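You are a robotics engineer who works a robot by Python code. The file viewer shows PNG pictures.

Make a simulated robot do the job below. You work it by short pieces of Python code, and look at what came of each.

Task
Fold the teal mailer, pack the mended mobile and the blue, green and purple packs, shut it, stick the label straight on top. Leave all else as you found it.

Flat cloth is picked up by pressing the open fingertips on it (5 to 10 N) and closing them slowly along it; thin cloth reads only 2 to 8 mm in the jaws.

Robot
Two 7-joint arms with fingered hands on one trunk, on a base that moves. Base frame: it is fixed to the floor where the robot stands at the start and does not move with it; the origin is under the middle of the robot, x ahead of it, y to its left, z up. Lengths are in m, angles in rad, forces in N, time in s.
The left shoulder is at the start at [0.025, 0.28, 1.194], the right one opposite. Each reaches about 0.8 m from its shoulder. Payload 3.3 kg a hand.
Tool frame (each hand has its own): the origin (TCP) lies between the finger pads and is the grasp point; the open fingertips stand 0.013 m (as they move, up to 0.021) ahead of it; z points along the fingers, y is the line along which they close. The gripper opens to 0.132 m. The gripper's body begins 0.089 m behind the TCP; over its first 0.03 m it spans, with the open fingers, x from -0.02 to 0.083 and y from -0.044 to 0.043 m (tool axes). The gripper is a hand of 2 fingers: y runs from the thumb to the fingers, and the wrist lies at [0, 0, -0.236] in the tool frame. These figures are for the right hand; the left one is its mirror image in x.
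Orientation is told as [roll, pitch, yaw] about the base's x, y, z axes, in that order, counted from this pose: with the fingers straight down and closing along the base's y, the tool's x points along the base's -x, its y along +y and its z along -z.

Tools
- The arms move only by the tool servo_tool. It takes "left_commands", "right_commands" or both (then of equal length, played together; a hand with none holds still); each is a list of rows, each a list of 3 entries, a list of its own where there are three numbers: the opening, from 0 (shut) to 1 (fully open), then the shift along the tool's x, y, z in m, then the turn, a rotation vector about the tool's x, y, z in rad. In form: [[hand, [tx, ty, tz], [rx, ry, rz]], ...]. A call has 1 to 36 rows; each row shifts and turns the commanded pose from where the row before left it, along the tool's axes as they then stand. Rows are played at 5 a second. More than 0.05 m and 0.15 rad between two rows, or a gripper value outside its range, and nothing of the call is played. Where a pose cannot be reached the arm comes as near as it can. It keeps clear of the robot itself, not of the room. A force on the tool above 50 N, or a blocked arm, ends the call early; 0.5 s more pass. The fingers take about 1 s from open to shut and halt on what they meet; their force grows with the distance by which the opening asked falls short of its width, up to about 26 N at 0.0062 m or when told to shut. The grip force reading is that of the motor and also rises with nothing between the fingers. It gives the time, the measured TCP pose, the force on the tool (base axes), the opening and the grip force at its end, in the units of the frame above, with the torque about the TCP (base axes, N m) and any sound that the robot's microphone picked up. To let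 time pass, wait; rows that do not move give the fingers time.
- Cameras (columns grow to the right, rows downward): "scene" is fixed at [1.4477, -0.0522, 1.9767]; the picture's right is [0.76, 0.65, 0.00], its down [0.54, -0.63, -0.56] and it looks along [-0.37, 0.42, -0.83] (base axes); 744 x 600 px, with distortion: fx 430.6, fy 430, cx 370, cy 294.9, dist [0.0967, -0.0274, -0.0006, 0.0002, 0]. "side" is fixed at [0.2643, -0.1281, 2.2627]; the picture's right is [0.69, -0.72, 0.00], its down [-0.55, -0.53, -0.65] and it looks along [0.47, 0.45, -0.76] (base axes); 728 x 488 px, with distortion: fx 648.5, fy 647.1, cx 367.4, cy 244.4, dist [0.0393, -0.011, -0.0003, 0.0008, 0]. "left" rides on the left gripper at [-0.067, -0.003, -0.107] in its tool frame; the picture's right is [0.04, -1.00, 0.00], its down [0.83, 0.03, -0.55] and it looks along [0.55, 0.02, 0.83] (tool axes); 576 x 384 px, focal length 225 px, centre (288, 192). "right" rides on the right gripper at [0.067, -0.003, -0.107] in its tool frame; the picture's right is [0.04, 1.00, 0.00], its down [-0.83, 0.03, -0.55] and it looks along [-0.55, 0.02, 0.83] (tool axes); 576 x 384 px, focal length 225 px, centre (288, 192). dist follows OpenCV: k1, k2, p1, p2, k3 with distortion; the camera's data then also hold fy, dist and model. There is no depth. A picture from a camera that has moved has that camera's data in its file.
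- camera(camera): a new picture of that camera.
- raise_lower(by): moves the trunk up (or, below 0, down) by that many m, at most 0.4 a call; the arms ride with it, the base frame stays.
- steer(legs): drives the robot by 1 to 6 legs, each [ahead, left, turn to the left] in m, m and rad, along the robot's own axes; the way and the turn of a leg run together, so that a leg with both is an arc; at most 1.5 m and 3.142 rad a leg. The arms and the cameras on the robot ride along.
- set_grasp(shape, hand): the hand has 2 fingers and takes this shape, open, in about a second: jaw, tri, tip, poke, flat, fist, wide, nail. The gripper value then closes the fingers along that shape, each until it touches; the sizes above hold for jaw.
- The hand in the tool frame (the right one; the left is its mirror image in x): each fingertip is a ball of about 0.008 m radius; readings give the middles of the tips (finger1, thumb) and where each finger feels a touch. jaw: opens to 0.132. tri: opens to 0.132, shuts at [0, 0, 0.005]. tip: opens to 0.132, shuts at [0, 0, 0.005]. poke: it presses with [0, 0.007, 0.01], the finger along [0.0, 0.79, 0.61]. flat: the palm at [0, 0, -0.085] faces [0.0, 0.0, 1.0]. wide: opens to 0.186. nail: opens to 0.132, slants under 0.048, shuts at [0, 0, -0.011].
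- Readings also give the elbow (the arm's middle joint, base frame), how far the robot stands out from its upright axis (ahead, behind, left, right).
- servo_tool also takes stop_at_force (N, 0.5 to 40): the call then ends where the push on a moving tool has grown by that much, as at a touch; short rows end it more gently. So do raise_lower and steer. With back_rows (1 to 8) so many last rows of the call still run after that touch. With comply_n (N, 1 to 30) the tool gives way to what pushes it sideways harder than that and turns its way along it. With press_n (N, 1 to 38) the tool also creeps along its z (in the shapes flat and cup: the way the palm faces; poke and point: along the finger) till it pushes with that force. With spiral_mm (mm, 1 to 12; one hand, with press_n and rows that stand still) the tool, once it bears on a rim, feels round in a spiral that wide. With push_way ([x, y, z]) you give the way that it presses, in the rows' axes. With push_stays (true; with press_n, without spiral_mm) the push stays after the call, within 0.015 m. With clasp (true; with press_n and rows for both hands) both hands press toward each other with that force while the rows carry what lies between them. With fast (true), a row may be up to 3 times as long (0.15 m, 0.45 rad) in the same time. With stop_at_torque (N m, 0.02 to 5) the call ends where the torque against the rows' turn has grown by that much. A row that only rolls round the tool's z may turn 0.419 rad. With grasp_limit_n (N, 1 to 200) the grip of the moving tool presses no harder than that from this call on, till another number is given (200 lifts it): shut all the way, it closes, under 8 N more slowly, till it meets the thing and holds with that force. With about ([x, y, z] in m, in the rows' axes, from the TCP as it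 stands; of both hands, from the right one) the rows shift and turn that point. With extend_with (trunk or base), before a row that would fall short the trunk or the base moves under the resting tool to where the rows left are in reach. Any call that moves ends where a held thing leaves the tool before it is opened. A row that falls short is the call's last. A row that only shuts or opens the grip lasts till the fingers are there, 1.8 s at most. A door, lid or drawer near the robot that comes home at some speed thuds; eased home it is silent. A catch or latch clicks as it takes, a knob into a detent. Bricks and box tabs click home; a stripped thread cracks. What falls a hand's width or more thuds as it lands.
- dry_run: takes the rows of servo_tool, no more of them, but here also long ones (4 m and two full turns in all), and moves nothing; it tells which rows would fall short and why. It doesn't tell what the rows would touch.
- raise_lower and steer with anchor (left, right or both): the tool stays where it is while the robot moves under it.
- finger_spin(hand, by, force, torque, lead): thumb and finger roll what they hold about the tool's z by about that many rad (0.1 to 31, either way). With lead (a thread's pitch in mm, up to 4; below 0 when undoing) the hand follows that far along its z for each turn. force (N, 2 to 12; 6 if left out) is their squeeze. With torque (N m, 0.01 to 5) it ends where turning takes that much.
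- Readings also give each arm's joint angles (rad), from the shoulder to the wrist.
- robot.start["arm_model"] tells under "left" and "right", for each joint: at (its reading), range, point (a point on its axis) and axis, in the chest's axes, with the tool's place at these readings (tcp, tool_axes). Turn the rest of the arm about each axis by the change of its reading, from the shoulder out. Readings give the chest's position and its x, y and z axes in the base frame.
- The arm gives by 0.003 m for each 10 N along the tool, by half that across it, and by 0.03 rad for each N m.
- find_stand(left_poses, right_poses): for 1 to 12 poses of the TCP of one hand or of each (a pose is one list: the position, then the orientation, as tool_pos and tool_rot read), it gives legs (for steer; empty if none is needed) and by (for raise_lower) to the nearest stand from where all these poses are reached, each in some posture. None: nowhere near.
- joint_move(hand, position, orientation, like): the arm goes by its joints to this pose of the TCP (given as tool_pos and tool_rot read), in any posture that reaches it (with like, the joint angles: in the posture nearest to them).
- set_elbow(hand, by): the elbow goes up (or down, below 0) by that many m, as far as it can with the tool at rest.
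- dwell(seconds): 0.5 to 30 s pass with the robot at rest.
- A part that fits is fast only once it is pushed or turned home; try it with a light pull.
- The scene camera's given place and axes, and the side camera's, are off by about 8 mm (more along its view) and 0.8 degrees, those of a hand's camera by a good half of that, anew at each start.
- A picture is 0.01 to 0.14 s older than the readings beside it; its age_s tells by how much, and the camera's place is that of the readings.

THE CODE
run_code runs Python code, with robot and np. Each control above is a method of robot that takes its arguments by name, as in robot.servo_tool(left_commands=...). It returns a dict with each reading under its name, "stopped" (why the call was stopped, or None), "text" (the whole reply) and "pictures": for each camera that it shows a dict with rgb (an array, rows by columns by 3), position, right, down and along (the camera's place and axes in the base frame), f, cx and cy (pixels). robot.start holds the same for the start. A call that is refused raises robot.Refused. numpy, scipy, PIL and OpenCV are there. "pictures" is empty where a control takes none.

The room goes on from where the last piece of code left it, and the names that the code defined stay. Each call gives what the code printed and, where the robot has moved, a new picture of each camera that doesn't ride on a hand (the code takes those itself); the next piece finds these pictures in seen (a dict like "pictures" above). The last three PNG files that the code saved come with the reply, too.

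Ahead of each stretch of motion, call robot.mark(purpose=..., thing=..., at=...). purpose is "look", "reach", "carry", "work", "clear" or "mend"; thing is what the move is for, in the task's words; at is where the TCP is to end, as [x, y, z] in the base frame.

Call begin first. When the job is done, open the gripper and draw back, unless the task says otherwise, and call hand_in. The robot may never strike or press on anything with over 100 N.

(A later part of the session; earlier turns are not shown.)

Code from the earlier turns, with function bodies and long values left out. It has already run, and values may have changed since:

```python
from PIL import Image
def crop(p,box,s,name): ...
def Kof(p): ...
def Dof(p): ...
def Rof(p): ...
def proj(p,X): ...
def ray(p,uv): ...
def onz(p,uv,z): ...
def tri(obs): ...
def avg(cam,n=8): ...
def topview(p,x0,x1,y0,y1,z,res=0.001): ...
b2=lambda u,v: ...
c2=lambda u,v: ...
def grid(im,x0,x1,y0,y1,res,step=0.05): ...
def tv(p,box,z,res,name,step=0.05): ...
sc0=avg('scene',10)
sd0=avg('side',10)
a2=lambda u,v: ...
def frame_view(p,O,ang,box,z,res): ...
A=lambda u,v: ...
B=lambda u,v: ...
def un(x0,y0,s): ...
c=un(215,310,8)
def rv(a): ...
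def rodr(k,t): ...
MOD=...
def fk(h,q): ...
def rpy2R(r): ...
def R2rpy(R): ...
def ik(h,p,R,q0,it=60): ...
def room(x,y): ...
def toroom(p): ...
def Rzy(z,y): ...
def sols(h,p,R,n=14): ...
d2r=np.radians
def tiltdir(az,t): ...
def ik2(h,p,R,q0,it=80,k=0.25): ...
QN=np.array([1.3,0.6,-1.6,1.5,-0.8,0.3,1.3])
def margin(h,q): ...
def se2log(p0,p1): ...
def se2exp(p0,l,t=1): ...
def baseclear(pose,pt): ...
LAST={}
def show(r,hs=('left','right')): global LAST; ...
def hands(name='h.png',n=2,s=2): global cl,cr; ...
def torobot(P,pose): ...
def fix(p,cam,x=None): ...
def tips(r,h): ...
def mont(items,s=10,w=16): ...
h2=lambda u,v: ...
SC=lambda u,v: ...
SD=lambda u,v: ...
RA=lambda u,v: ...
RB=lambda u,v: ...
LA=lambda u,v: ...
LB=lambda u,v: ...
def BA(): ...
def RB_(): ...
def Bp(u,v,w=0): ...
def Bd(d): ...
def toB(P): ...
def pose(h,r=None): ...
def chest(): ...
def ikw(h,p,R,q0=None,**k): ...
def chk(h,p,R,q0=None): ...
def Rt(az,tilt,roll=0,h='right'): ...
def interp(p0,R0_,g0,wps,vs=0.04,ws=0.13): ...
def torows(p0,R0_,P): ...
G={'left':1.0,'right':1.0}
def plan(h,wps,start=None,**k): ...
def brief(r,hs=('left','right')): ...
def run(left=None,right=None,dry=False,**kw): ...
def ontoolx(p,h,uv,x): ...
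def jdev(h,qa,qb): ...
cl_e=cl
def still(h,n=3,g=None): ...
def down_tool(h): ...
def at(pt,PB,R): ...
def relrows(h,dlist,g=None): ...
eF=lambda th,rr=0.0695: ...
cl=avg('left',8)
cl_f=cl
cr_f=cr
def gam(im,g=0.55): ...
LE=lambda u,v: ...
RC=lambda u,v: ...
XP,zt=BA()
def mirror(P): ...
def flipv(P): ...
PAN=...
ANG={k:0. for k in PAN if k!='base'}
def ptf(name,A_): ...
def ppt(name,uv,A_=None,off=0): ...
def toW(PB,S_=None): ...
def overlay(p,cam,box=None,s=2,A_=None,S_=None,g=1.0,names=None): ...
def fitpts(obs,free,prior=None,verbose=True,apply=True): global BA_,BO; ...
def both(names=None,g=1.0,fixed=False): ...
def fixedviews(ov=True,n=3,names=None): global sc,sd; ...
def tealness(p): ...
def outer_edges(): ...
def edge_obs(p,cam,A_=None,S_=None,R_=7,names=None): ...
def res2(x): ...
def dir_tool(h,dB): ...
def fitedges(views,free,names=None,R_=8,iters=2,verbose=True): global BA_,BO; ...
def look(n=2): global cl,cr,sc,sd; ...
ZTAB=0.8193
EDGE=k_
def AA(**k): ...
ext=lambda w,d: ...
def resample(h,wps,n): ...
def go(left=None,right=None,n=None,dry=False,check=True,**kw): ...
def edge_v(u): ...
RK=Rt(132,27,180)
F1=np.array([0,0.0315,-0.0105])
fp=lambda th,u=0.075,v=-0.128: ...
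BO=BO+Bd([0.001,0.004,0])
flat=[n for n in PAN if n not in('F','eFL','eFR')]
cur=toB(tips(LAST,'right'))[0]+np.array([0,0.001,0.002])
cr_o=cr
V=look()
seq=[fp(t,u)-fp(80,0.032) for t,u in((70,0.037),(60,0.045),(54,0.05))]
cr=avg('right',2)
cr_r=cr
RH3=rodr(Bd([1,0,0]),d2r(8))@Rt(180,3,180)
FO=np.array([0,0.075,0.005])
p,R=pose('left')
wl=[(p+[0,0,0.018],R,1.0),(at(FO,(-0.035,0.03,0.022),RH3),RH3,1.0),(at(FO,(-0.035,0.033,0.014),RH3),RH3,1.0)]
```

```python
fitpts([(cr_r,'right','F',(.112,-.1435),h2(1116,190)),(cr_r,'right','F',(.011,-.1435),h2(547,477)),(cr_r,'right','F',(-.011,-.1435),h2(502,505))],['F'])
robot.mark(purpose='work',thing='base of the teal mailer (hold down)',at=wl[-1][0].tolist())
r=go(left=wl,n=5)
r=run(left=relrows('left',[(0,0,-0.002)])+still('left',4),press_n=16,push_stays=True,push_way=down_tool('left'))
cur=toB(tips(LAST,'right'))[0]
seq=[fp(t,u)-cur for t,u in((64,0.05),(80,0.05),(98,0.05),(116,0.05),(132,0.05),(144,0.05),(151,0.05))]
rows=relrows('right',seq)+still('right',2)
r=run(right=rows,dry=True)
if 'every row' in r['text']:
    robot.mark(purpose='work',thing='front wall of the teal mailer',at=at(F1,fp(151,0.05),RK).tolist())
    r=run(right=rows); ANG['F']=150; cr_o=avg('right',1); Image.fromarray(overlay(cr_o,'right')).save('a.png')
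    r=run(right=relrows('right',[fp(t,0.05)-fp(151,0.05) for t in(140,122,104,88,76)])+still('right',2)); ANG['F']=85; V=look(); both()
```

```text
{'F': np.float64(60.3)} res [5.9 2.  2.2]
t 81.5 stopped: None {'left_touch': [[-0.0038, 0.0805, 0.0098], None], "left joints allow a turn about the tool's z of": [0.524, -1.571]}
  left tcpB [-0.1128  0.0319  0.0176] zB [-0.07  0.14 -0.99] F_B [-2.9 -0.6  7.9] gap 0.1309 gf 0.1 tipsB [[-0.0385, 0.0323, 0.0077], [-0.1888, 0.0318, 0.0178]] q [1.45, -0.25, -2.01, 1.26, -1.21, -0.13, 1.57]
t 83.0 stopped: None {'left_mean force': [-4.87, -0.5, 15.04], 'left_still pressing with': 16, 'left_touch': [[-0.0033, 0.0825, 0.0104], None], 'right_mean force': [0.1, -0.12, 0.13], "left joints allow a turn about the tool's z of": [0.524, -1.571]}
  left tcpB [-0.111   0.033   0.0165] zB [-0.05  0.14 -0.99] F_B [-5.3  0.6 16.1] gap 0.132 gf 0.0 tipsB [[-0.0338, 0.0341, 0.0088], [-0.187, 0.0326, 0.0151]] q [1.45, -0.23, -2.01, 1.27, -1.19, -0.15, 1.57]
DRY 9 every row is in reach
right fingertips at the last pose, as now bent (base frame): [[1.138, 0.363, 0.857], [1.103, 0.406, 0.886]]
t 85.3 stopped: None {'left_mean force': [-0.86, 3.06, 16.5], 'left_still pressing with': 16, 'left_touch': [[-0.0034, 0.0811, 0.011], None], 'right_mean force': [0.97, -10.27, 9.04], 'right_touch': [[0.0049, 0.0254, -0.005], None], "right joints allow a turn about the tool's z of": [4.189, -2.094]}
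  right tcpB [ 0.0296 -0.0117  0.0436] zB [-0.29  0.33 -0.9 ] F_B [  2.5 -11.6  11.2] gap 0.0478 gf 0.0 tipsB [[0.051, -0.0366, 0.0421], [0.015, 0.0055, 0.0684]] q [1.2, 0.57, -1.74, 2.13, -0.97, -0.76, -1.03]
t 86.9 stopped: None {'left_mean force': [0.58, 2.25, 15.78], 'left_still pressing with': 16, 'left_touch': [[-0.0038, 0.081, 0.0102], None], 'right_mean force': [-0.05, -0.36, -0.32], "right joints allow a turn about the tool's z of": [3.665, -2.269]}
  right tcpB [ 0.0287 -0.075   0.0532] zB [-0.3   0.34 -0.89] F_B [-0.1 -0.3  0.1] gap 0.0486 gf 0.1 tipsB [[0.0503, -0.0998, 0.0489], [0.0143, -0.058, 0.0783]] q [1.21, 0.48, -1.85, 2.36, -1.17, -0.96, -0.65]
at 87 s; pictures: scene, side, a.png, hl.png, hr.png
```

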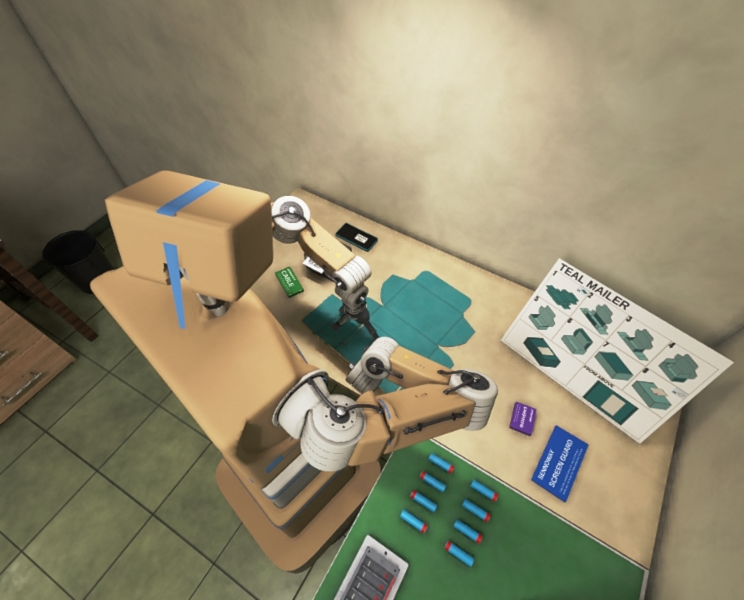

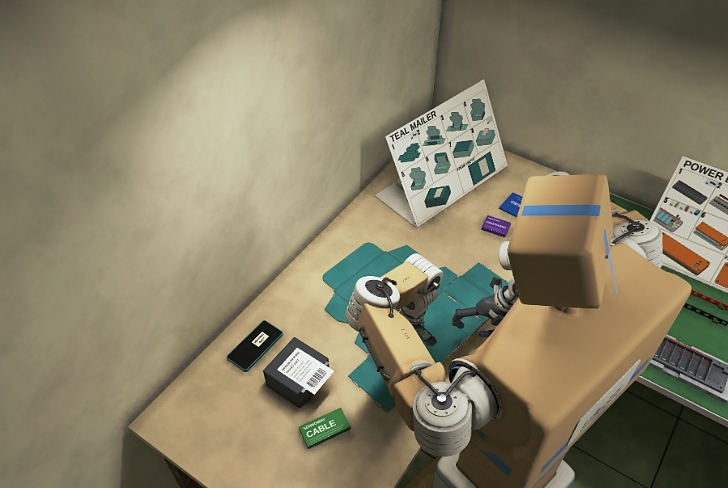

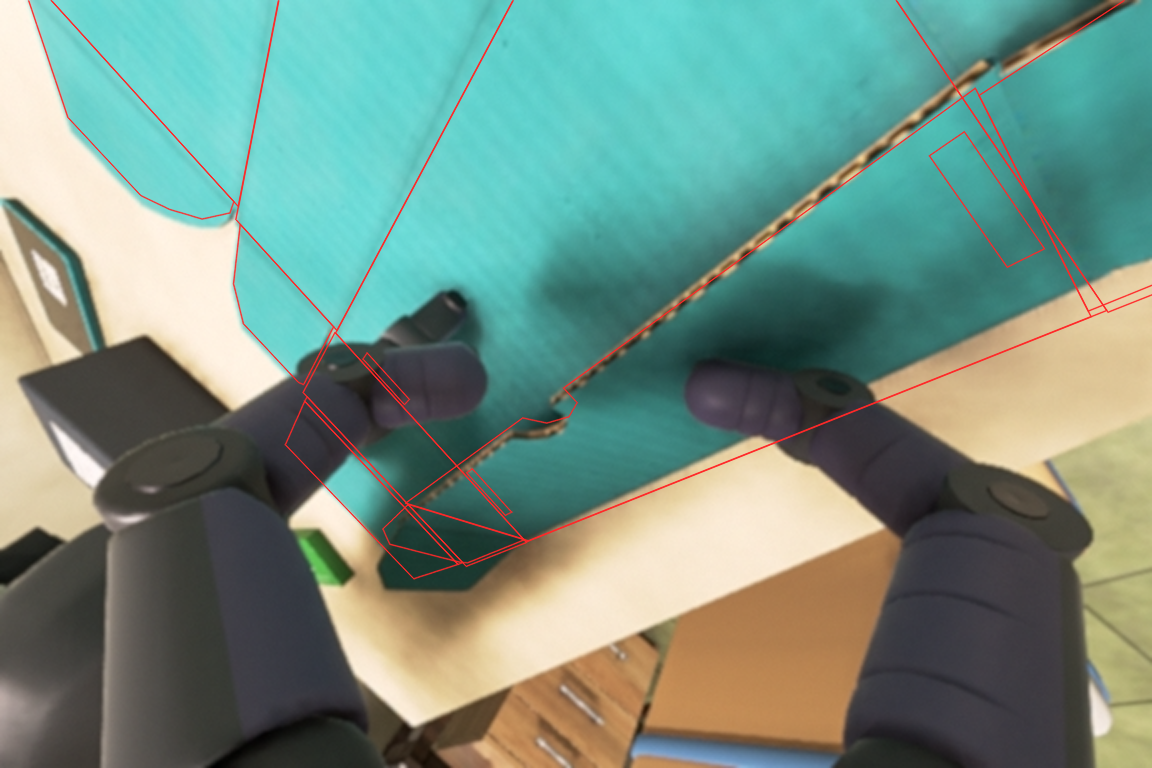

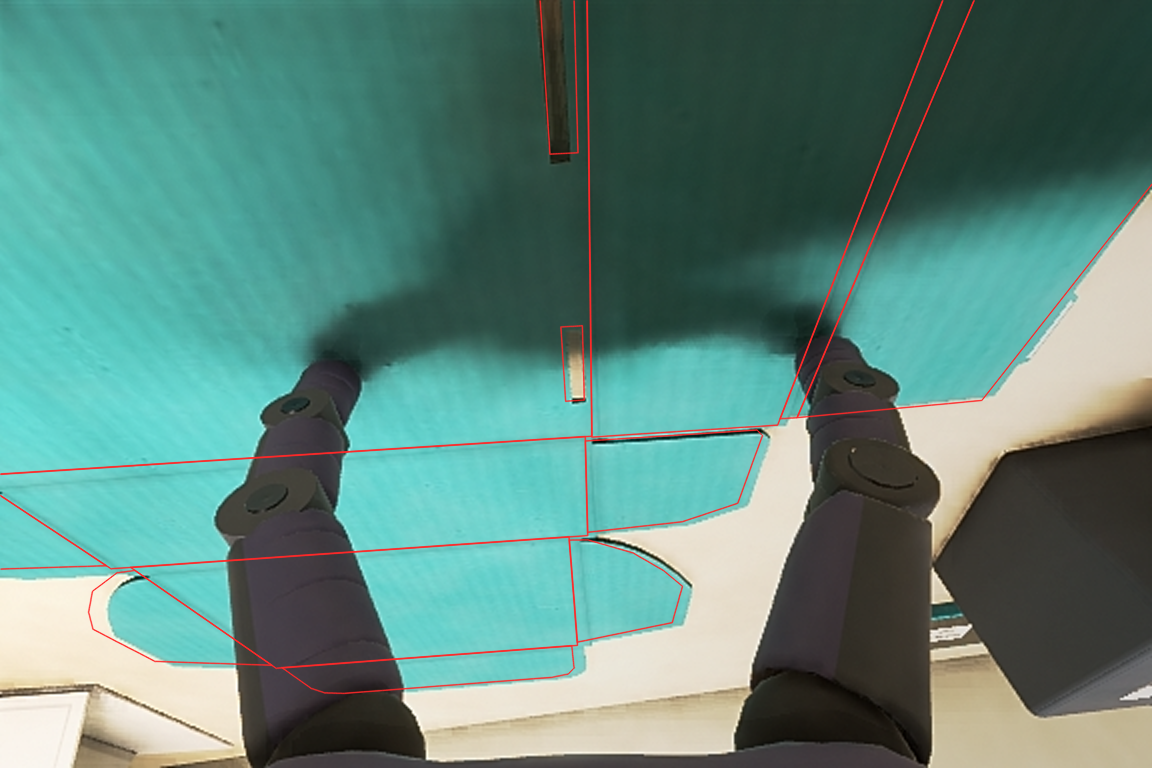

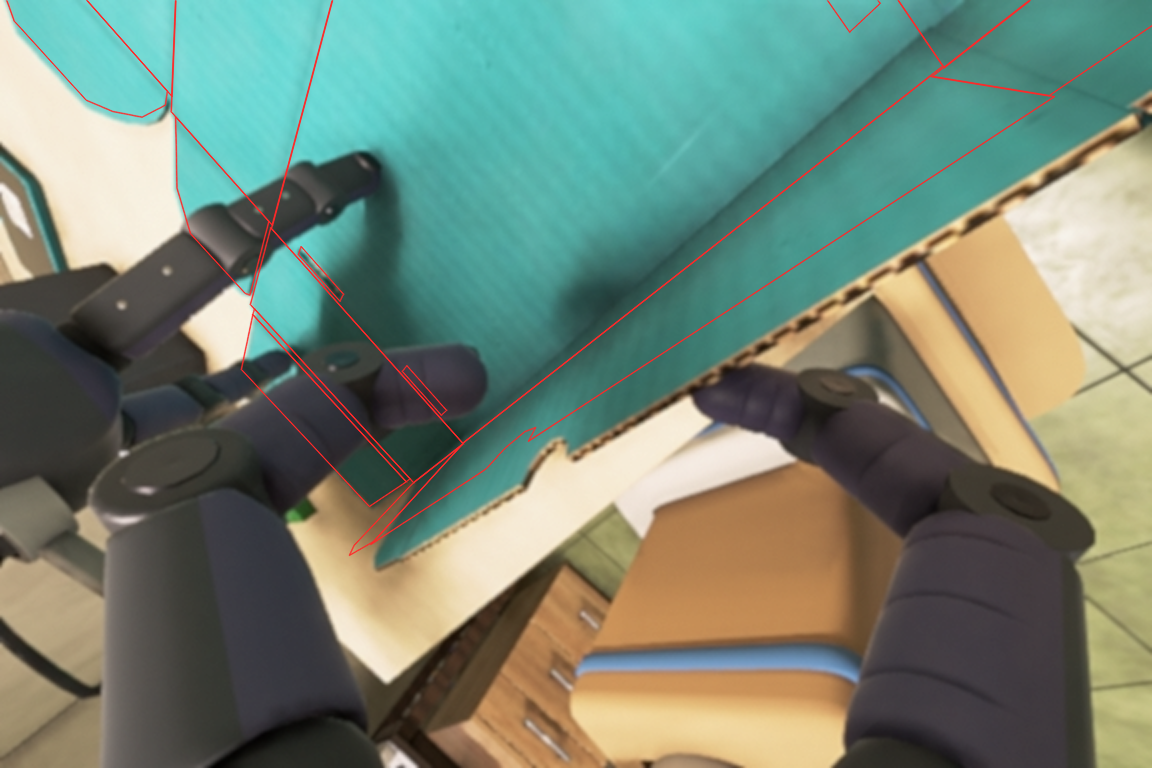

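```python
fitedges(V,['x','y','yaw'],names=flat,iters=4,R_=10)
fitpts([(cr_o,'right','F',(.011,-.1435),h2(551,399)),(cr_o,'right','F',(.112,-.1435),h2(985,60))],['F'])
Image.fromarray(overlay(cr_o,'right')).save('a.png')
fitpts([(cr,'right','F',(.011,-.1435),h2(568,454)),(cr,'right','F',(-.011,-.1435),h2(522,486)),(cr,'right','F',(.112,-.1435),h2(1136,112))],['F'])
both(); print(toB(tips(LAST,'right')),toB(tips(LAST,'left')))
```

```text
n [130, 134, 105, 39] rms 0.65 [1.0878 0.4021 0.821 ] -1.12 {}
{'F': np.float64(143.4)} res [0.4 9.9]
{'F': np.float64(73.5)} res [ 4.9  3.1 23.2]
[[ 0.0486 -0.1052  0.0489]
 [ 0.0137 -0.0625  0.0783]] [[-0.0323  0.0322  0.0086]
 [-0.1795  0.0339  0.0153]]
at 87 s; pictures: a.png, hl.png, hr.png
```

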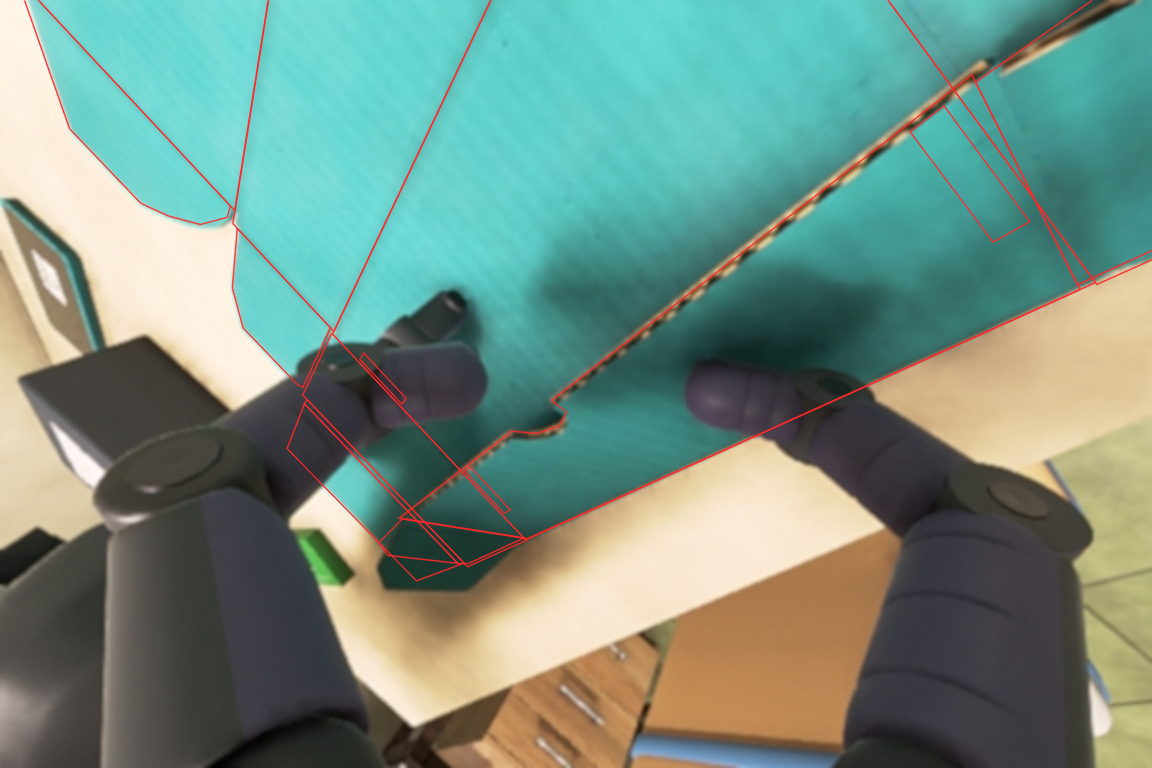

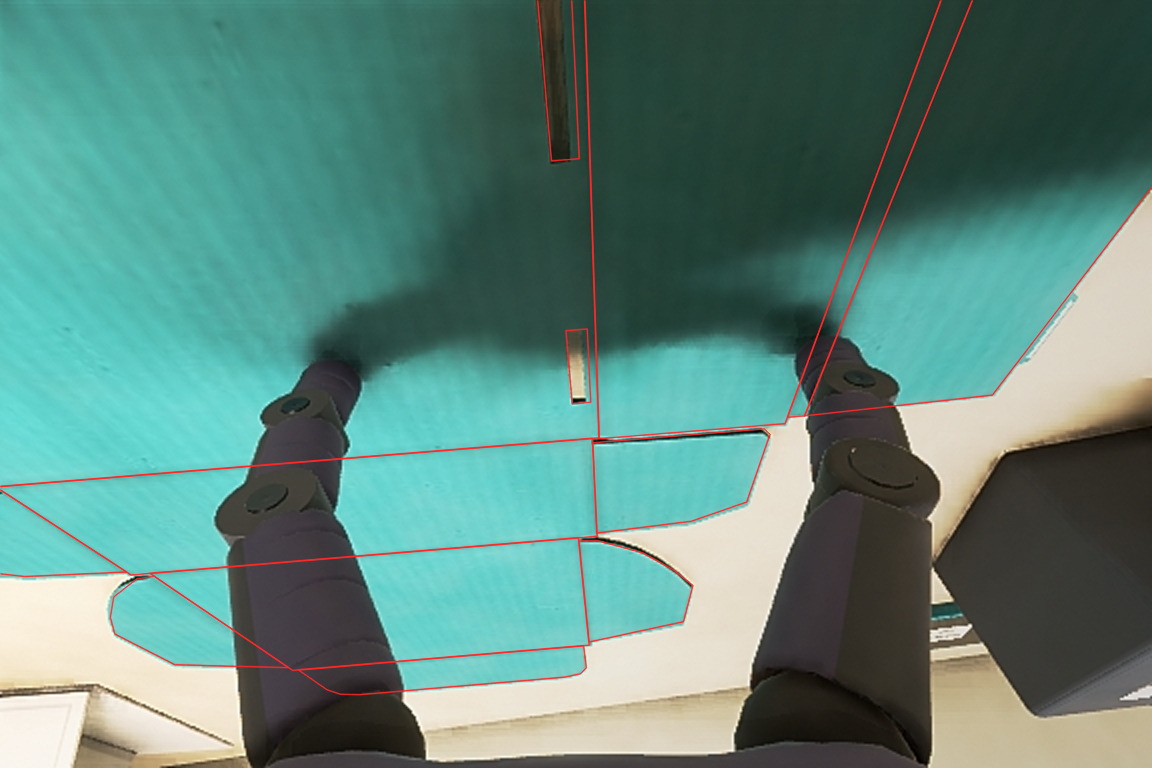

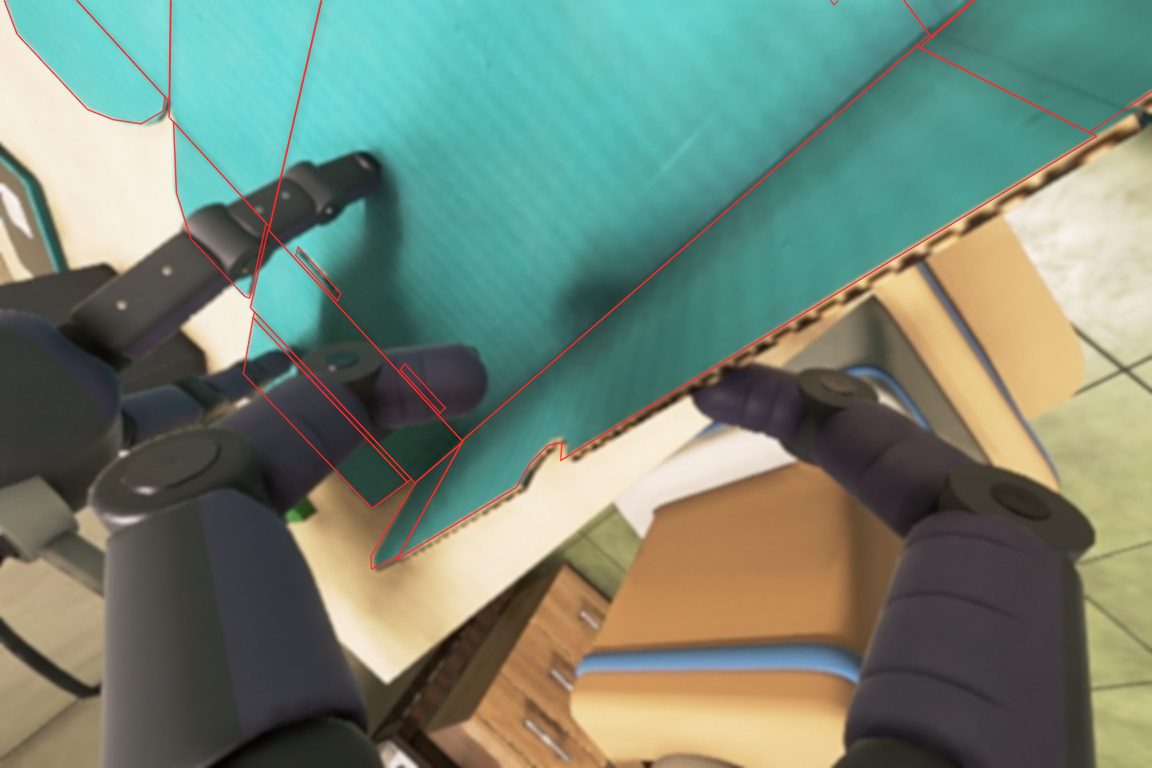

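```python
a1=overlay(cr_o,'right',(120,190,290,320),6,A_=AA(F=143),g=0.55); a2_=overlay(cr_o,'right',(120,190,290,320),6,names=[],g=0.55)
Image.fromarray(np.vstack([a1,a2_])).save('a.png')
fixedviews(); 
```

```text
at 87 s; pictures: a.png, fx.png
```

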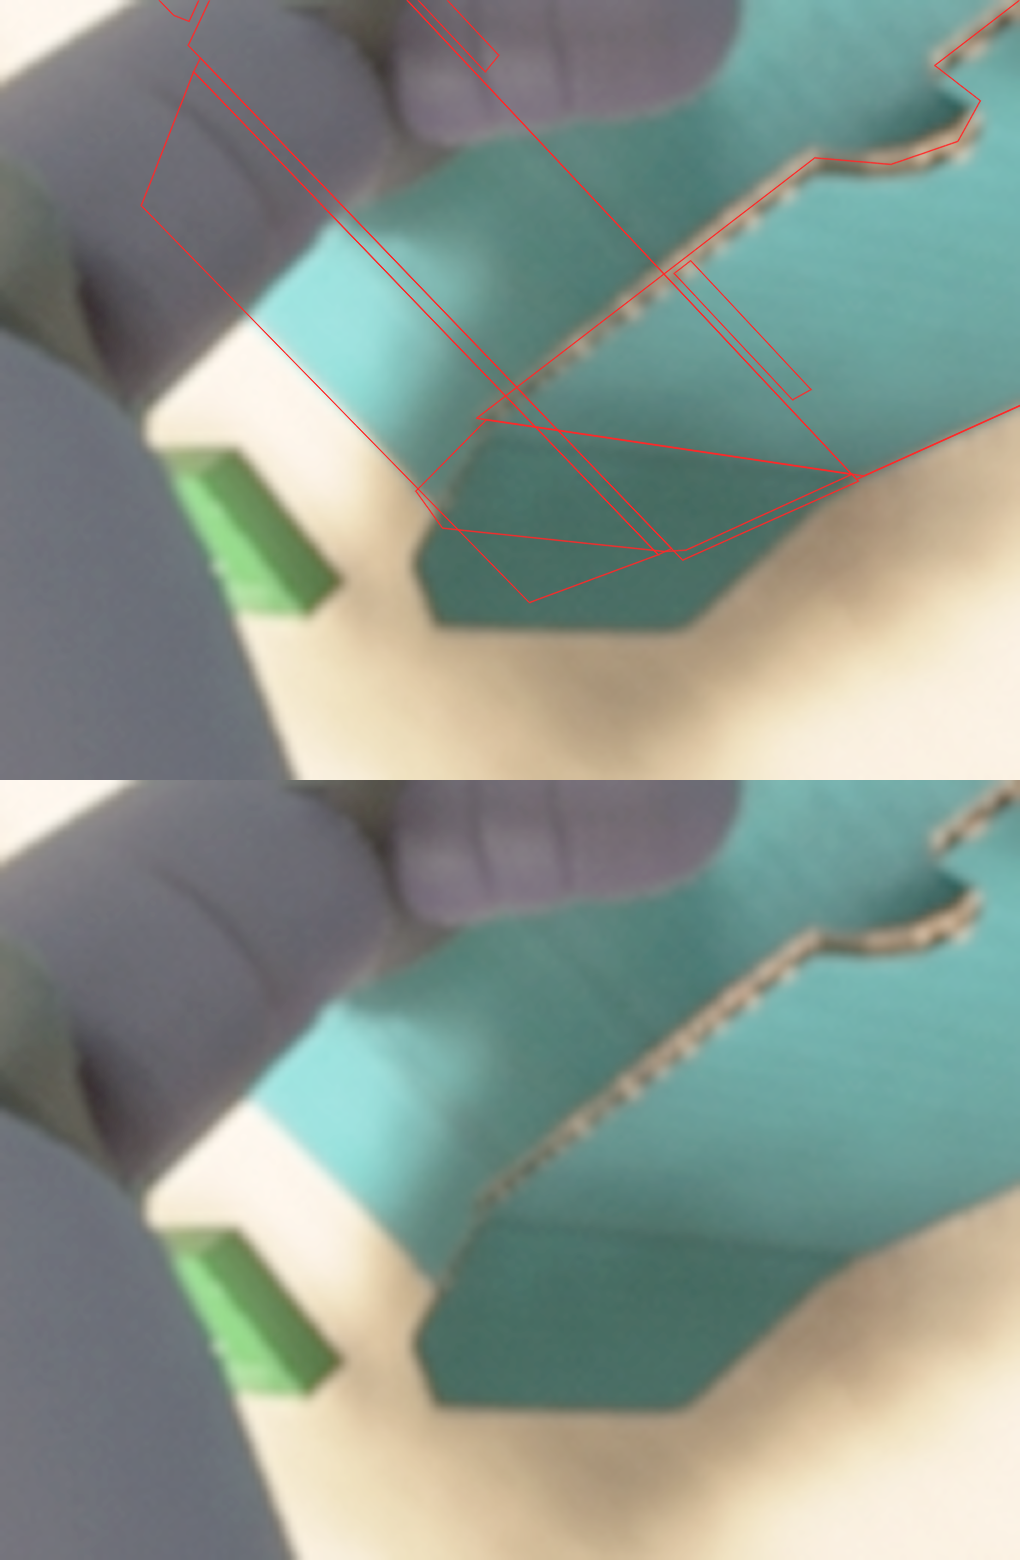

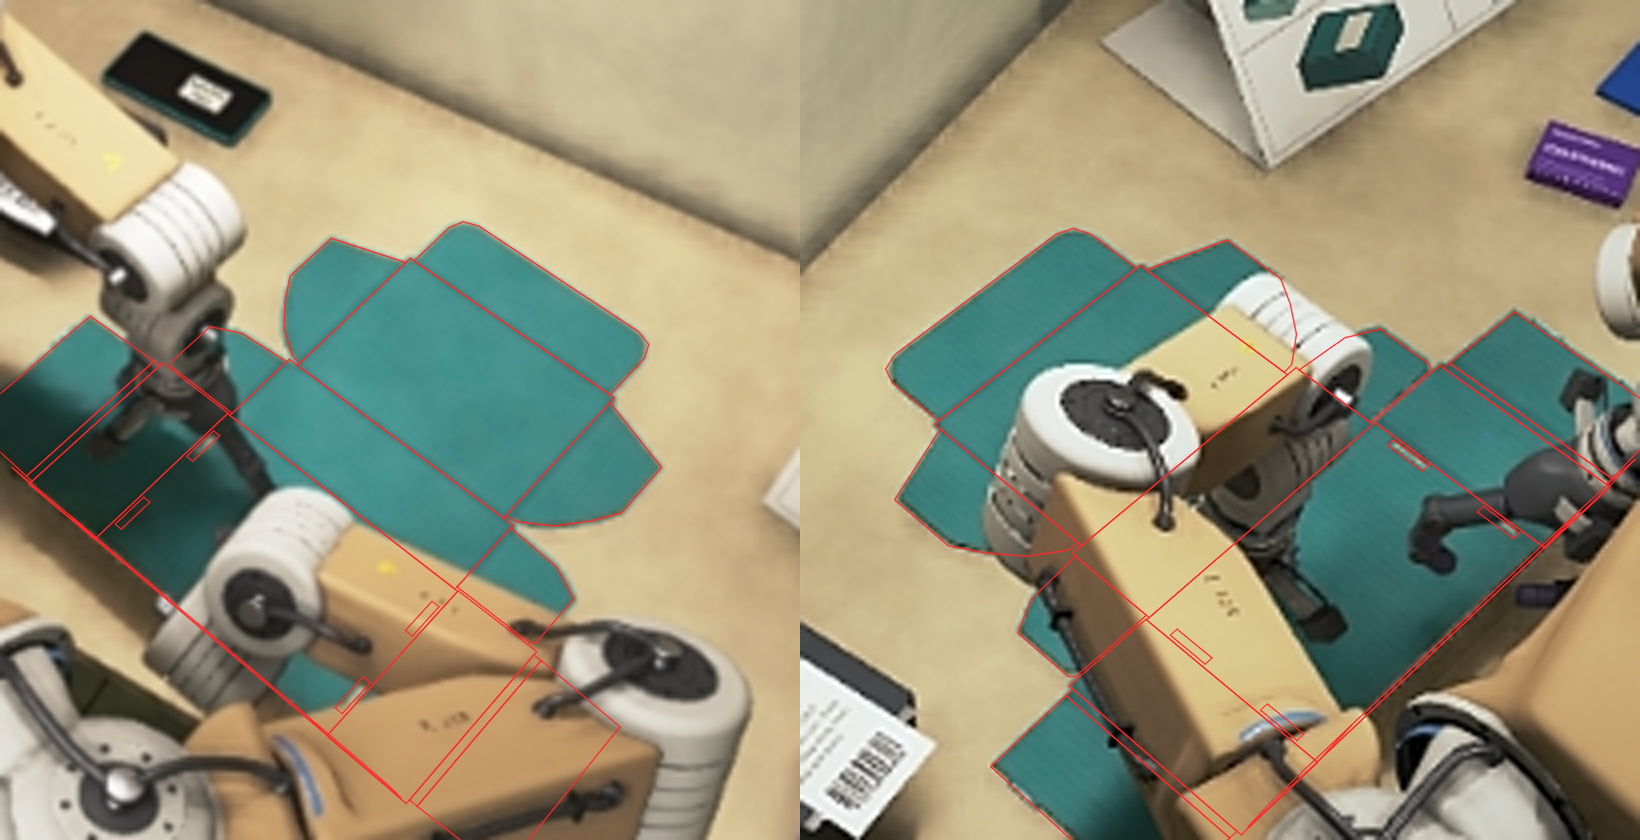

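```python
def tool_bp(pic,h,Pose,uv,x):
    p=fix(pic,h); P,R=Pose; d=ray(p,uv)@R; o=(p['position']-P)@R; t=(x-o[0])/d[:,0]; return o+d*t[:,None]
def pose_from_cam(pic,h):
    # nominal camera mount -> tool pose
    ref=cl if h=='left' else cr; P,R=pose(h); Rm=Rof(ref)@R; om=(ref['position']-P)@R
    Rt_=Rof(pic).T@Rm; return pic['position']-Rt_@om,Rt_
print('closed',tool_bp(cl_f,'left',pose_from_cam(cl_f,'left'),[h2(493,378),h2(405,458),h2(641,384),h2(772,446)],-0.010))
print('open',tool_bp(cl_e,'left',pose_from_cam(cl_e,'left'),[h2(298,404),h2(272,495),h2(858,378),h2(885,467)],-0.010))
print('nail',tool_bp(cr_f,'right',pose_from_cam(cr_f,'right'),[h2(815,382),h2(993,489),h2(358,357),h2(190,455)],0.010))
print('tips open',tool_bp(cl_e,'left',pose_from_cam(cl_e,'left'),[h2(330,388),h2(828,366)],0))
PRN=np.array([tri([(fix(sc0,'scene'),b2(*p)),(fix(sd0,'side'),c(*q))])[0] for p,q in[((315,120),(386,488)),((458,186),(637,214)),((219,218),(667,668))]]); print(PRN,toB(PRN))
print(toB([XP[k] for k in('lab1','lab2','lab4','lab3')]))
pc,Rc=chest(); print('shoulders',toB(pc+Rc@MOD['left']['pt'][1]),toB(pc+Rc@MOD['right']['pt'][1]))
```

```text
closed [[-0.01    0.0198 -0.0091]
 [-0.01    0.0336 -0.0385]
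 [-0.01   -0.018  -0.0146]
 [-0.01   -0.0413 -0.039 ]]
open [[-0.01    0.0669 -0.0174]
 [-0.01    0.0564 -0.0475]
 [-0.01   -0.0707 -0.0158]
 [-0.01   -0.0599 -0.046 ]]
nail [[ 0.01    0.0453 -0.0208]
 [ 0.01    0.0597 -0.0494]
 [ 0.01   -0.0479 -0.0174]
 [ 0.01   -0.0606 -0.0473]]
tips open [[ 0.      0.0725  0.0048]
 [ 0.     -0.0762  0.0059]]
[[0.6709 0.6012 0.8929]
 [0.7863 0.6181 0.8966]
 [0.6875 0.4949 0.8979]] [[-0.4206  0.1909  0.0719]
 [-0.3056  0.21    0.0756]
 [-0.402   0.085   0.0769]]
[[-0.3787  0.0567  0.0746]
 [-0.3036  0.07    0.0733]
 [-0.3231  0.1816  0.0764]
 [-0.3983  0.1677  0.0785]]
shoulders [-0.3801 -0.2967  0.4568] [ 0.1794 -0.3293  0.4551]
at 87 s; pictures: none, as the robot has not moved
```

```python
from matplotlib.path import Path as MPath
```

```text
Traceback (most recent call last):
  File "code58", line 2, in <module>
    from matplotlib.path import Path as MPath
ModuleNotFoundError: No module named 'matplotlib'
at 87 s; pictures: none, as the robot has not moved
```

```python
SHAPE={'left':'jaw','right':'nail'}
def fing(shape,g):
    t=0.0085+0.066*g
    if shape=='nail' and g<=0.37:
        t=0.0085+0.066*g; return np.array([(t,-0.011),(t+0.019,-0.019),(0.044+0.053*g,-0.047),(0.033,-0.092)])
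    return np.array([(t,0.005),(0.021+0.047*g,-0.012-0.009*g+0.0045*g*g),(0.037+0.036*g-0.015*g*g,-0.039-0.022*g+0.014*g*g),(0.033,-0.092)])
def hand_sph(h,g,shape=None):
    F_=fing(shape or SHAPE[h],g); S_=[]
    for nm,sg in(('f',1),('t',-1)):
        for i,(rad,n) in enumerate(((0.009,3),(0.010,4),(0.0115,5))):
            for k in range(n):
                y,z=F_[i]+(F_[i+1]-F_[i])*k/n; S_.append((nm+('tip' if i==0 and k==0 else str(i)),0,sg*y,z,rad))
    for y in(-0.024,0,0.024):
        for z in(-0.108,-0.122): S_.append(('palm',0,y,z,0.023))
    sx=1 if h=='right' else -1
    for x_ in(0.035,0.052,0.068): S_.append(('cam',sx*x_,0,-0.107,0.017))
    for z in(-0.16,-0.19): S_.append(('wrist',0,0,z,0.038))
    S_.append(('wrist',0,0,-0.236,0.058))
    return [s_[0] for s_ in S_],np.array([s_[1:4] for s_ in S_]),np.array([s_[4] for s_ in S_])
def polydist(P2,poly):
    poly=np.array(poly); a_=poly; b_=np.roll(poly,-1,0); d=b_-a_
    t=np.clip(((P2[:,None]-a_)*d).sum(2)/(d*d).sum(1),0,1); D=np.linalg.norm(P2[:,None]-a_-t[...,None]*d,axis=2).min(1)
    y=P2[:,1:2]; cross=((a_[:,1]>y)!=(b_[:,1]>y))&(P2[:,0:1]<d[:,0]*(y-a_[:,1])/np.where(d[:,1]==0,1e-12,d[:,1])+a_[:,0])
    return np.where(cross.sum(1)%2==1,0,D)
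e1=(PRN[1]-PRN[0])[:2]; e1/=np.linalg.norm(e1); e2=np.array([e1[1],-e1[0]])
PRPOLY=[PRN[0][:2]+a_*e1+b_*e2 for a_,b_ in((0,0),(0.117,0),(0.117,0.11),(0.098,0.11),(0.098,0.143),(0.018,0.143),(0.018,0.11),(0,0.11))]
def clear(h,p,R,g,A_=None,shape=None,thr=0.012,T_=None,q=None,skip=()):
    nm,C,rad=hand_sph(h,g,shape); W_=p+C@R.T
    if q is not None:
        pc,Rc=chest(); J=fk(h,q)[2]@Rc.T+pc
        W_=np.vstack([W_,J[4],(J[3]+J[4])/2,J[3]]); rad=np.r_[rad,0.06,0.045,0.06]; nm=nm+['fore']*3
    B_=toB(W_)
    if T_ is not None: B_=(B_-T_[1])@T_[0]
    out={}
    def add(o,d):
        for i in np.where(d<thr)[0]:
            k=nm[i]+'-'+o; out[k]=min(out.get(k,9),round(float(d[i])*1000))
    for n,(par,hg,poly) in PAN.items():
        if n in skip: continue
        Rp,tp=ptf(n,ANG if A_ is None else A_); L=(B_-tp)@Rp
        add(n,np.hypot(polydist(L[:,:2],poly),L[:,2]+0.00085)-0.00085-rad)
    add('table',np.where(W_[:,1]>np.polyval(EDGE,W_[:,0])-rad,W_[:,2]-ZTAB-rad,1))
    add('printer',np.hypot(polydist(W_[:,:2],PRPOLY),np.maximum(W_[:,2]-0.899,0))-rad)
    return out
def handgap(pl,Rl,gl,pr,Rr,gr):
    n1,C1,r1=hand_sph('left',gl); n2,C2,r2=hand_sph('right',gr)
    D=np.linalg.norm((pl+C1@Rl.T)[:,None]-(pr+C2@Rr.T),axis=2)-r1[:,None]-r2; i,j=np.unravel_index(D.argmin(),D.shape); return n1[i],n2[j],round(D.min()*1000)
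def tipT(g,which,shape='jaw'):
    F_=fing(shape,g); return np.array([0,F_[0][0]*(1 if which=='f' else -1),F_[0][1]])
gB=0.5; TL=tipT(gB,'t'); q=QN
for th,az,tl,ro in((0,42,62,0),(15,40,62,0),(40,32,60,20),(65,22,58,40),(90,10,55,60),(115,5,52,80),(135,5,50,95)):
    for sg in(1,-1):
        R_=Rt(az,tl,sg*ro); A_=AA(B=th); P=ppt('lid',(-0.138,0.228),A_,-0.016)[0]
        if th==0: P[2]=0.008
        p=at(TL,P,R_); q_,e=ikw('left',p,R_,q)
        if (RB_().T@R_[:,1])[1]<0.4 or th<20:
            q=q_; print(th,sg,'yB',(RB_().T@R_[:,1]).round(2),'err %.1f mg %.2f'%(e*1000,margin('left',q)),q.round(2),clear('left',p,R_,gB,A_,q=q))
RHR=Rt(138,50,0); TR=tipT(0,'t')
p=at(TR,(0.06,-0.018,0.011),RHR); print(chk('right',p,RHR))
for ro in(0,90,180,270):
    RHR=Rt(138,50,ro); p=Bp(0.06,-0.018,0.016); q,e=ikw('right',p,RHR,QN+[0,0,0,0,0,0,(ro if ro<100 else ro-360)*-0.0175*-1]); print(ro,q.round(2),e.round(4),clear('right',p,RHR,0,AA(B=133),'jaw',q=q))
```

```text
0 1 yB [0.35 0.31 0.88] err 0.0 mg 0.78 [ 0.9   0.38 -1.48  1.12 -0.05 -0.06  1.07] {'ttip-wL': -1, 't0-wL': 1, 't1-wL': 5, 'ttip-table': 1, 't0-table': 3, 't1-table': 7}
0 -1 yB [0.35 0.31 0.88] err 0.0 mg 0.78 [ 0.89  0.38 -1.45  1.12 -0.06 -0.06  1.05] {'ttip-wL': -1, 't0-wL': 1, 't1-wL': 5, 'ttip-table': 1, 't0-table': 3, 't1-table': 7}
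15 1 yB [0.36 0.3  0.88] err 0.0 mg 0.82 [ 0.91  0.41 -1.43  1.17 -0.12 -0.06  1.05] {'ttip-wL': 5, 't0-wL': -1, 't1-wL': -9, 't2-wL': 3}
15 -1 yB [0.36 0.3  0.88] err 0.0 mg 0.81 [ 0.9   0.41 -1.41  1.17 -0.13 -0.06  1.04] {'ttip-wL': 5, 't0-wL': -1, 't1-wL': -9, 't2-wL': 3}
40 1 yB [ 0.58 -0.04  0.81] err 0.0 mg 0.95 [ 1.07  0.55 -1.49  1.47 -0.27 -0.12  0.82] {'ttip-wL': 5, 't0-wL': -3, 't1-wL': -10, 't2-wL': 8}
65 1 yB [ 0.62 -0.44  0.65] err 0.0 mg 0.77 [ 1.18  0.68 -1.54  1.75 -0.39 -0.1   0.54] {'ttip-wL': 5, 't0-wL': 0, 't1-wL': -7, 't2-wL': 7}
90 1 yB [ 0.43 -0.8   0.41] err 0.0 mg 0.56 [ 1.25  0.77 -1.58  1.96 -0.49 -0.04  0.18] {'ttip-wL': 5, 't0-wL': 5, 't1-wL': 4, 't2-wL': 9}
115 1 yB [ 0.19 -0.97  0.14] err 0.0 mg 0.35 [ 1.19  0.84 -1.6   2.16 -0.53 -0.15 -0.21] {'ttip-wL': 5, 't0-wL': 7, 't1-wL': 9}
135 1 yB [ 0.03 -1.   -0.07] err 0.0 mg 0.25 [ 1.03  0.86 -1.6   2.26 -0.51 -0.31 -0.57] {'ttip-wL': 5, 't0-wL': 9}
err 0.0 mg 0.47 q [ 0.59  0.98 -1.56  2.04  0.04 -0.43  0.84] elbowB [ 0.41 -0.24  0.3 ]
0 [ 0.58  0.97 -1.57  2.03  0.05 -0.41  0.83] 0.0 {'ftip-base': 9, 'ttip-base': -3, 't0-base': -2, 't1-base': -2, 't2-base': 1, 't2-F': 4, 'palm-F': 0, 'cam-F': 1, 'f2-lid': 9, 'palm-lid': 7, 't2-eFR': 0, 'palm-eFR': -13, 'cam-eFR': 7, 'palm-wR': 6, 'wrist-wR': 9, 't2-oR': 8, 'ttip-table': -1, 't0-table': -1, 't1-table': -1, 't2-table': 3}
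90 [ 0.5   0.97 -1.46  2.03  0.   -0.41  2.38] 0.0 {'ftip-base': 4, 'f0-base': 7, 'ttip-base': 4, 't0-base': 7, 't2-F': -2, 'palm-F': -5, 'cam-lid': -11, 'palm-eFR': -2, 'cam-wR': -8, 'wrist-wR': 9, 'ftip-table': 6, 'f0-table': 9, 'ttip-table': 6, 't0-table': 9}
180 [ 0.62  0.97 -1.62  2.03  0.08 -0.41 -2.3 ] 0.0 {'ftip-base': -3, 'f0-base': -2, 'f1-base': -2, 'f2-base': 1, 'ttip-base': 9, 'f2-F': 4, 'palm-F': 0, 't2-lid': 9, 'palm-lid': 7, 'f2-eFR': 0, 'palm-eFR': -13, 'palm-wR': 6, 'cam-wR': -4, 'wrist-wR': 9, 'f2-oR': 8, 'ftip-table': -1, 'f0-table': -1, 'f1-table': -1, 'f2-table': 3}
270 [ 0.58  0.97 -1.57  2.03  0.05 -0.41 -0.74] 0.0 {'ftip-base': 4, 'f0-base': 7, 'ttip-base': 4, 't0-base': 7, 'f2-F': -2, 'palm-F': -5, 'cam-F': 8, 'palm-eFR': -2, 'cam-eFR': -14, 'wrist-wR': 9, 'ftip-table': 6, 'f0-table': 9, 'ttip-table': 6, 't0-table': 9}
at 87 s; pictures: none, as the robot has not moved
```

```python
def trace(h,wps,A_=None,shape=None,thr=0.008,start=None,step=0.012,T_=None,skip=()):
    p0,R0_=pose(h) if start is None else start[:2]; g0=G[h] if start is None else start[2]; q=np.array(LAST[h+'_joint angles']); worst={}; mg=9; me=0
    for i,(p,R,g) in enumerate(interp(p0,R0_,g0,[w[:3] for w in wps],vs=step,ws=0.08)):
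        q,e=ikw(h,p,R,q,it=16); mg=min(mg,margin(h,q)); me=max(me,e)
        for k,v_ in clear(h,p,R,g,A_,shape,thr,T_,q,skip).items():
            if v_<worst.get(k,(99,))[0]: worst[k]=(v_,i)
    print(h,'n',i+1,'margin %.2f err %.1f'%(mg,me*1000),worst)
RW=Rt(42,62,0)
p,R=pose('left')
wl=[(p+[0,0,0.025],R,1.0),(Bp(-0.14,0.12,0.07),Rt(35,35,0),0.7),(at(TL,(-0.183,0.187,0.025),RW),RW,gB),(at(TL,(-0.183,0.187,0.012),RW),RW,gB)]
trace('left',wl); go(left=wl,dry=True)
RP=Rt(90,12,180); PN=np.array([0,0,-0.011]); PP=ppt('F',(0.032,-0.126),None,-0.00085)[0]; print(PP)
wr=[(at(PN,PP+[0.008,0,0.003],Rt(110,18,180)),Rt(110,18,180),0.33),(at(PN,PP,RP),RP,0.2)]
trace('right',wr)
def liftT(a_,piv=(0,0.354,-0.0017)):
    Rl=rodr(np.array([1.,0,0]),-d2r(a_)); piv=np.array(piv); return Rl,piv-Rl@piv
wr2=[(at(PN,liftT(a_)[0]@PP+liftT(a_)[1],Rt(90,12-a_*0.5,180)),Rt(90,12-a_*0.5,180),0.0) for a_ in(3,8,13)]
print([toB(w[0]) for w in wr2]); go(right=wr+wr2,dry=True)
```

```text
left n 24 margin 0.17 err 0.0 {'ftip-base': (8, 0), 'ttip-table': (5, 23), 't0-table': (7, 23), 'palm-printer': (8, 23)}
DRY 13 every row is in reach
left fingertips at the last pose, as now bent (base frame): [[0.951, 0.626, 0.93], [0.892, 0.581, 0.802]]
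[ 0.032  -0.0896  0.0496]
right n 10 margin 0.17 err 0.0 {}
[array([ 0.032 , -0.0843,  0.0619]), array([ 0.032 , -0.0766,  0.1   ]), array([ 0.032 , -0.0656,  0.1371])]
DRY 10 every row is in reach
right fingertips at the last pose, as now bent (base frame): [[1.119, 0.304, 0.967], [1.12, 0.367, 0.974]]
at 87 s; pictures: scene, side
```

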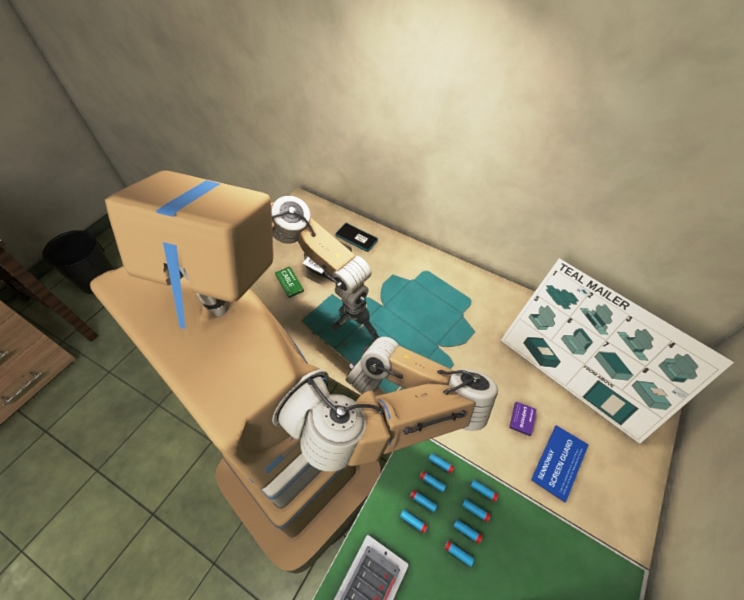

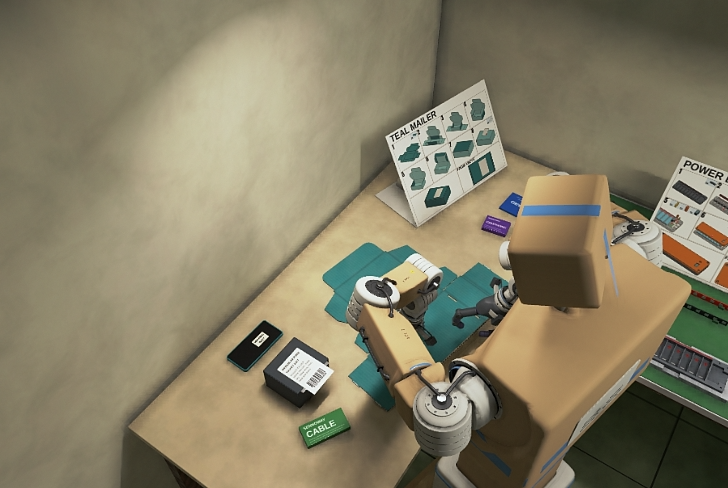

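```python
for az,tl,ro,g_ in((42,62,0,.5),(50,60,0,.5),(55,58,0,.5),(50,56,0,.5),(50,60,-15,.5),(55,58,-15,.55),(30,55,0,.55)):
    R_=Rt(az,tl,ro); T_=tipT(g_,'t'); hd=np.array([np.cos(d2r(az)),np.sin(d2r(az)),0]); out=[]
    for back in(0.058,0.0):
        p=at(T_,np.array([-0.138,0.228,0.011])-hd*back,R_); q,e=ikw('left',p,R_)
        out.append({k:v_ for k,v_ in clear('left',p,R_,g_,T_=liftT(13),q=q,thr=0.025).items() if 'table' not in k})
    print(az,tl,ro,round(e,4),out)
```

```text
42 62 0 0.0 [{'cam-eBL': 9, 'ttip-wL': 9, 'cam-oL': 9, 'cam-sL': 9, 'cam-iL': 9, 'palm-printer': 9, 'wrist-printer': 9}, {'ttip-wL': 7, 't0-wL': 4, 't1-wL': 0, 't2-wL': 6}]
50 60 0 0.0 [{'t2-eBL': 9, 'cam-eBL': 9, 'ttip-wL': 9, 'cam-oL': 9, 'cam-sL': 9, 'palm-iL': 9, 'wrist-printer': 9}, {'palm-eBL': 9, 'ttip-wL': 7, 't0-wL': 4, 't1-wL': 0, 't2-wL': 4}]
55 58 0 0.0 [{'t1-eBL': 9, 't2-eBL': 9, 'ttip-wL': 9, 'cam-oL': 9, 'palm-sL': 9, 'palm-iL': 9}, {'t2-eBL': 9, 'palm-eBL': 9, 'ttip-wL': 7, 't0-wL': 4, 't1-wL': -1, 't2-wL': 2}]
50 56 0 0.0 [{'t2-eBL': 9, 'ttip-wL': 9, 'palm-iL': 9}, {'ttip-wL': 7, 't0-wL': 3, 't1-wL': -3, 't2-wL': 2}]
50 60 -15 0.0 [{'t2-eBL': 9, 'ttip-wL': 9, 'palm-iL': 9, 'palm-printer': 9, 'wrist-printer': 9}, {'palm-eBL': 9, 'ttip-wL': 7, 't0-wL': 4, 't1-wL': 0, 't2-wL': 3}]
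55 58 -15 0.0 [{'t1-eBL': 9, 't2-eBL': 9, 'ttip-wL': 9, 'palm-iL': 9}, {'palm-eBL': 9, 'ttip-wL': 7, 't0-wL': 3, 't1-wL': -3, 't2-wL': -1}]
30 55 0 0.0 [{'ttip-wL': 9, 'palm-printer': 9}, {'ttip-wL': 7, 't0-wL': 2, 't1-wL': -7, 't2-wL': 2}]
at 87 s; pictures: none, as the robot has not moved
```

```python
def clear(h,p,R,g,A_=None,shape=None,thr=0.012,T_=None,q=None,skip=()):
    nm,C,rad=hand_sph(h,g,shape); W_=p+C@R.T
    if q is not None:
        pc,Rc=chest(); J=fk(h,q)[2]@Rc.T+pc
        W_=np.vstack([W_,J[4],(J[3]+J[4])/2,J[3]]); rad=np.r_[rad,0.06,0.045,0.06]; nm=nm+['fore']*3
    B_=toB(W_)
    if T_ is not None: B_=(B_-T_[1])@T_[0]
    out={}
    def add(o,d):
        for i in np.where(d<thr)[0]:
            k=nm[i]+'-'+o; out[k]=min(out.get(k,999),round(float(d[i])*1000))
    for n,(par,hg,poly) in PAN.items():
        if n in skip: continue
        Rp,tp=ptf(n,ANG if A_ is None else A_); L=(B_-tp)@Rp
        add(n,np.hypot(polydist(L[:,:2],poly),L[:,2]+0.00085)-0.00085-rad)
    add('table',np.where(W_[:,1]>np.polyval(EDGE,W_[:,0])-rad,W_[:,2]-ZTAB-rad,1))
    add('printer',np.hypot(polydist(W_[:,:2],PRPOLY),np.maximum(W_[:,2]-0.899,0))-rad)
    return out
for az,tl,ro,g_ in((42,62,0,.5),(48,62,0,.5),(46,60,0,.5),(50,62,-12,.5),(42,60,0,.6),(46,63,0,.6)):
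    R_=Rt(az,tl,ro); T_=tipT(g_,'t'); hd=np.array([np.cos(d2r(az)),np.sin(d2r(az)),0]); out=[]
    for back in(0.052,0.0):
        p=at(T_,np.array([-0.138,0.226,0.011])-hd*back,R_); q,e=ikw('left',p,R_)
        out.append({k:v_ for k,v_ in clear('left',p,R_,g_,T_=liftT(14),q=q,thr=0.025).items() if 'table' not in k})
    print(az,tl,ro,g_,round(e,4),out)
```

```text
42 62 0 0.5 0.0 [{'cam-eBL': 18, 'ttip-wL': 23, 'cam-oL': 16, 'cam-sL': 16, 'palm-iL': 24, 'cam-iL': 16, 'palm-printer': 14, 'wrist-printer': 12}, {'palm-eBL': 24, 'cam-eBL': 24, 'ttip-wL': 10, 't0-wL': 7, 't1-wL': 3, 't2-wL': 9}]
48 62 0 0.5 0.0 [{'t2-eBL': 25, 'cam-eBL': 16, 'ttip-wL': 23, 'cam-oL': 15, 'cam-sL': 16, 'palm-iL': 13, 'cam-iL': 18, 'wrist-iL': 20, 'palm-printer': 23, 'wrist-printer': 18}, {'t2-eBL': 24, 'palm-eBL': 16, 'cam-eBL': 24, 'ttip-wL': 10, 't0-wL': 7, 't1-wL': 4, 't2-wL': 8}]
46 60 0 0.5 0.0 [{'cam-eBL': 19, 'ttip-wL': 23, 'cam-oL': 18, 'cam-sL': 19, 'palm-iL': 20, 'cam-iL': 21, 'palm-printer': 23, 'wrist-printer': 21}, {'palm-eBL': 21, 'ttip-wL': 10, 't0-wL': 7, 't1-wL': 3, 't2-wL': 7}]
50 62 -12 0.5 0.0 [{'t2-eBL': 21, 'ttip-wL': 23, 'palm-iL': 12, 'wrist-iL': 20, 'palm-printer': 24, 'wrist-printer': 16}, {'t2-eBL': 23, 'palm-eBL': 16, 'ttip-wL': 10, 't0-wL': 8, 't1-wL': 4, 't2-wL': 8}]
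42 60 0 0.6 0.0 [{'ttip-wL': 23, 'cam-oL': 25, 'palm-printer': 22, 'wrist-printer': 24}, {'ttip-wL': 10, 't0-wL': 6, 't1-wL': -1, 't2-wL': 4}]
46 63 0 0.6 0.0 [{'cam-eBL': 21, 'ttip-wL': 23, 'cam-oL': 20, 'cam-sL': 20, 'palm-iL': 20, 'cam-iL': 22, 'palm-printer': 22, 'wrist-printer': 19}, {'palm-eBL': 21, 'ttip-wL': 10, 't0-wL': 6, 't1-wL': 1, 't2-wL': 6}]
at 87 s; pictures: none, as the robot has not moved
```

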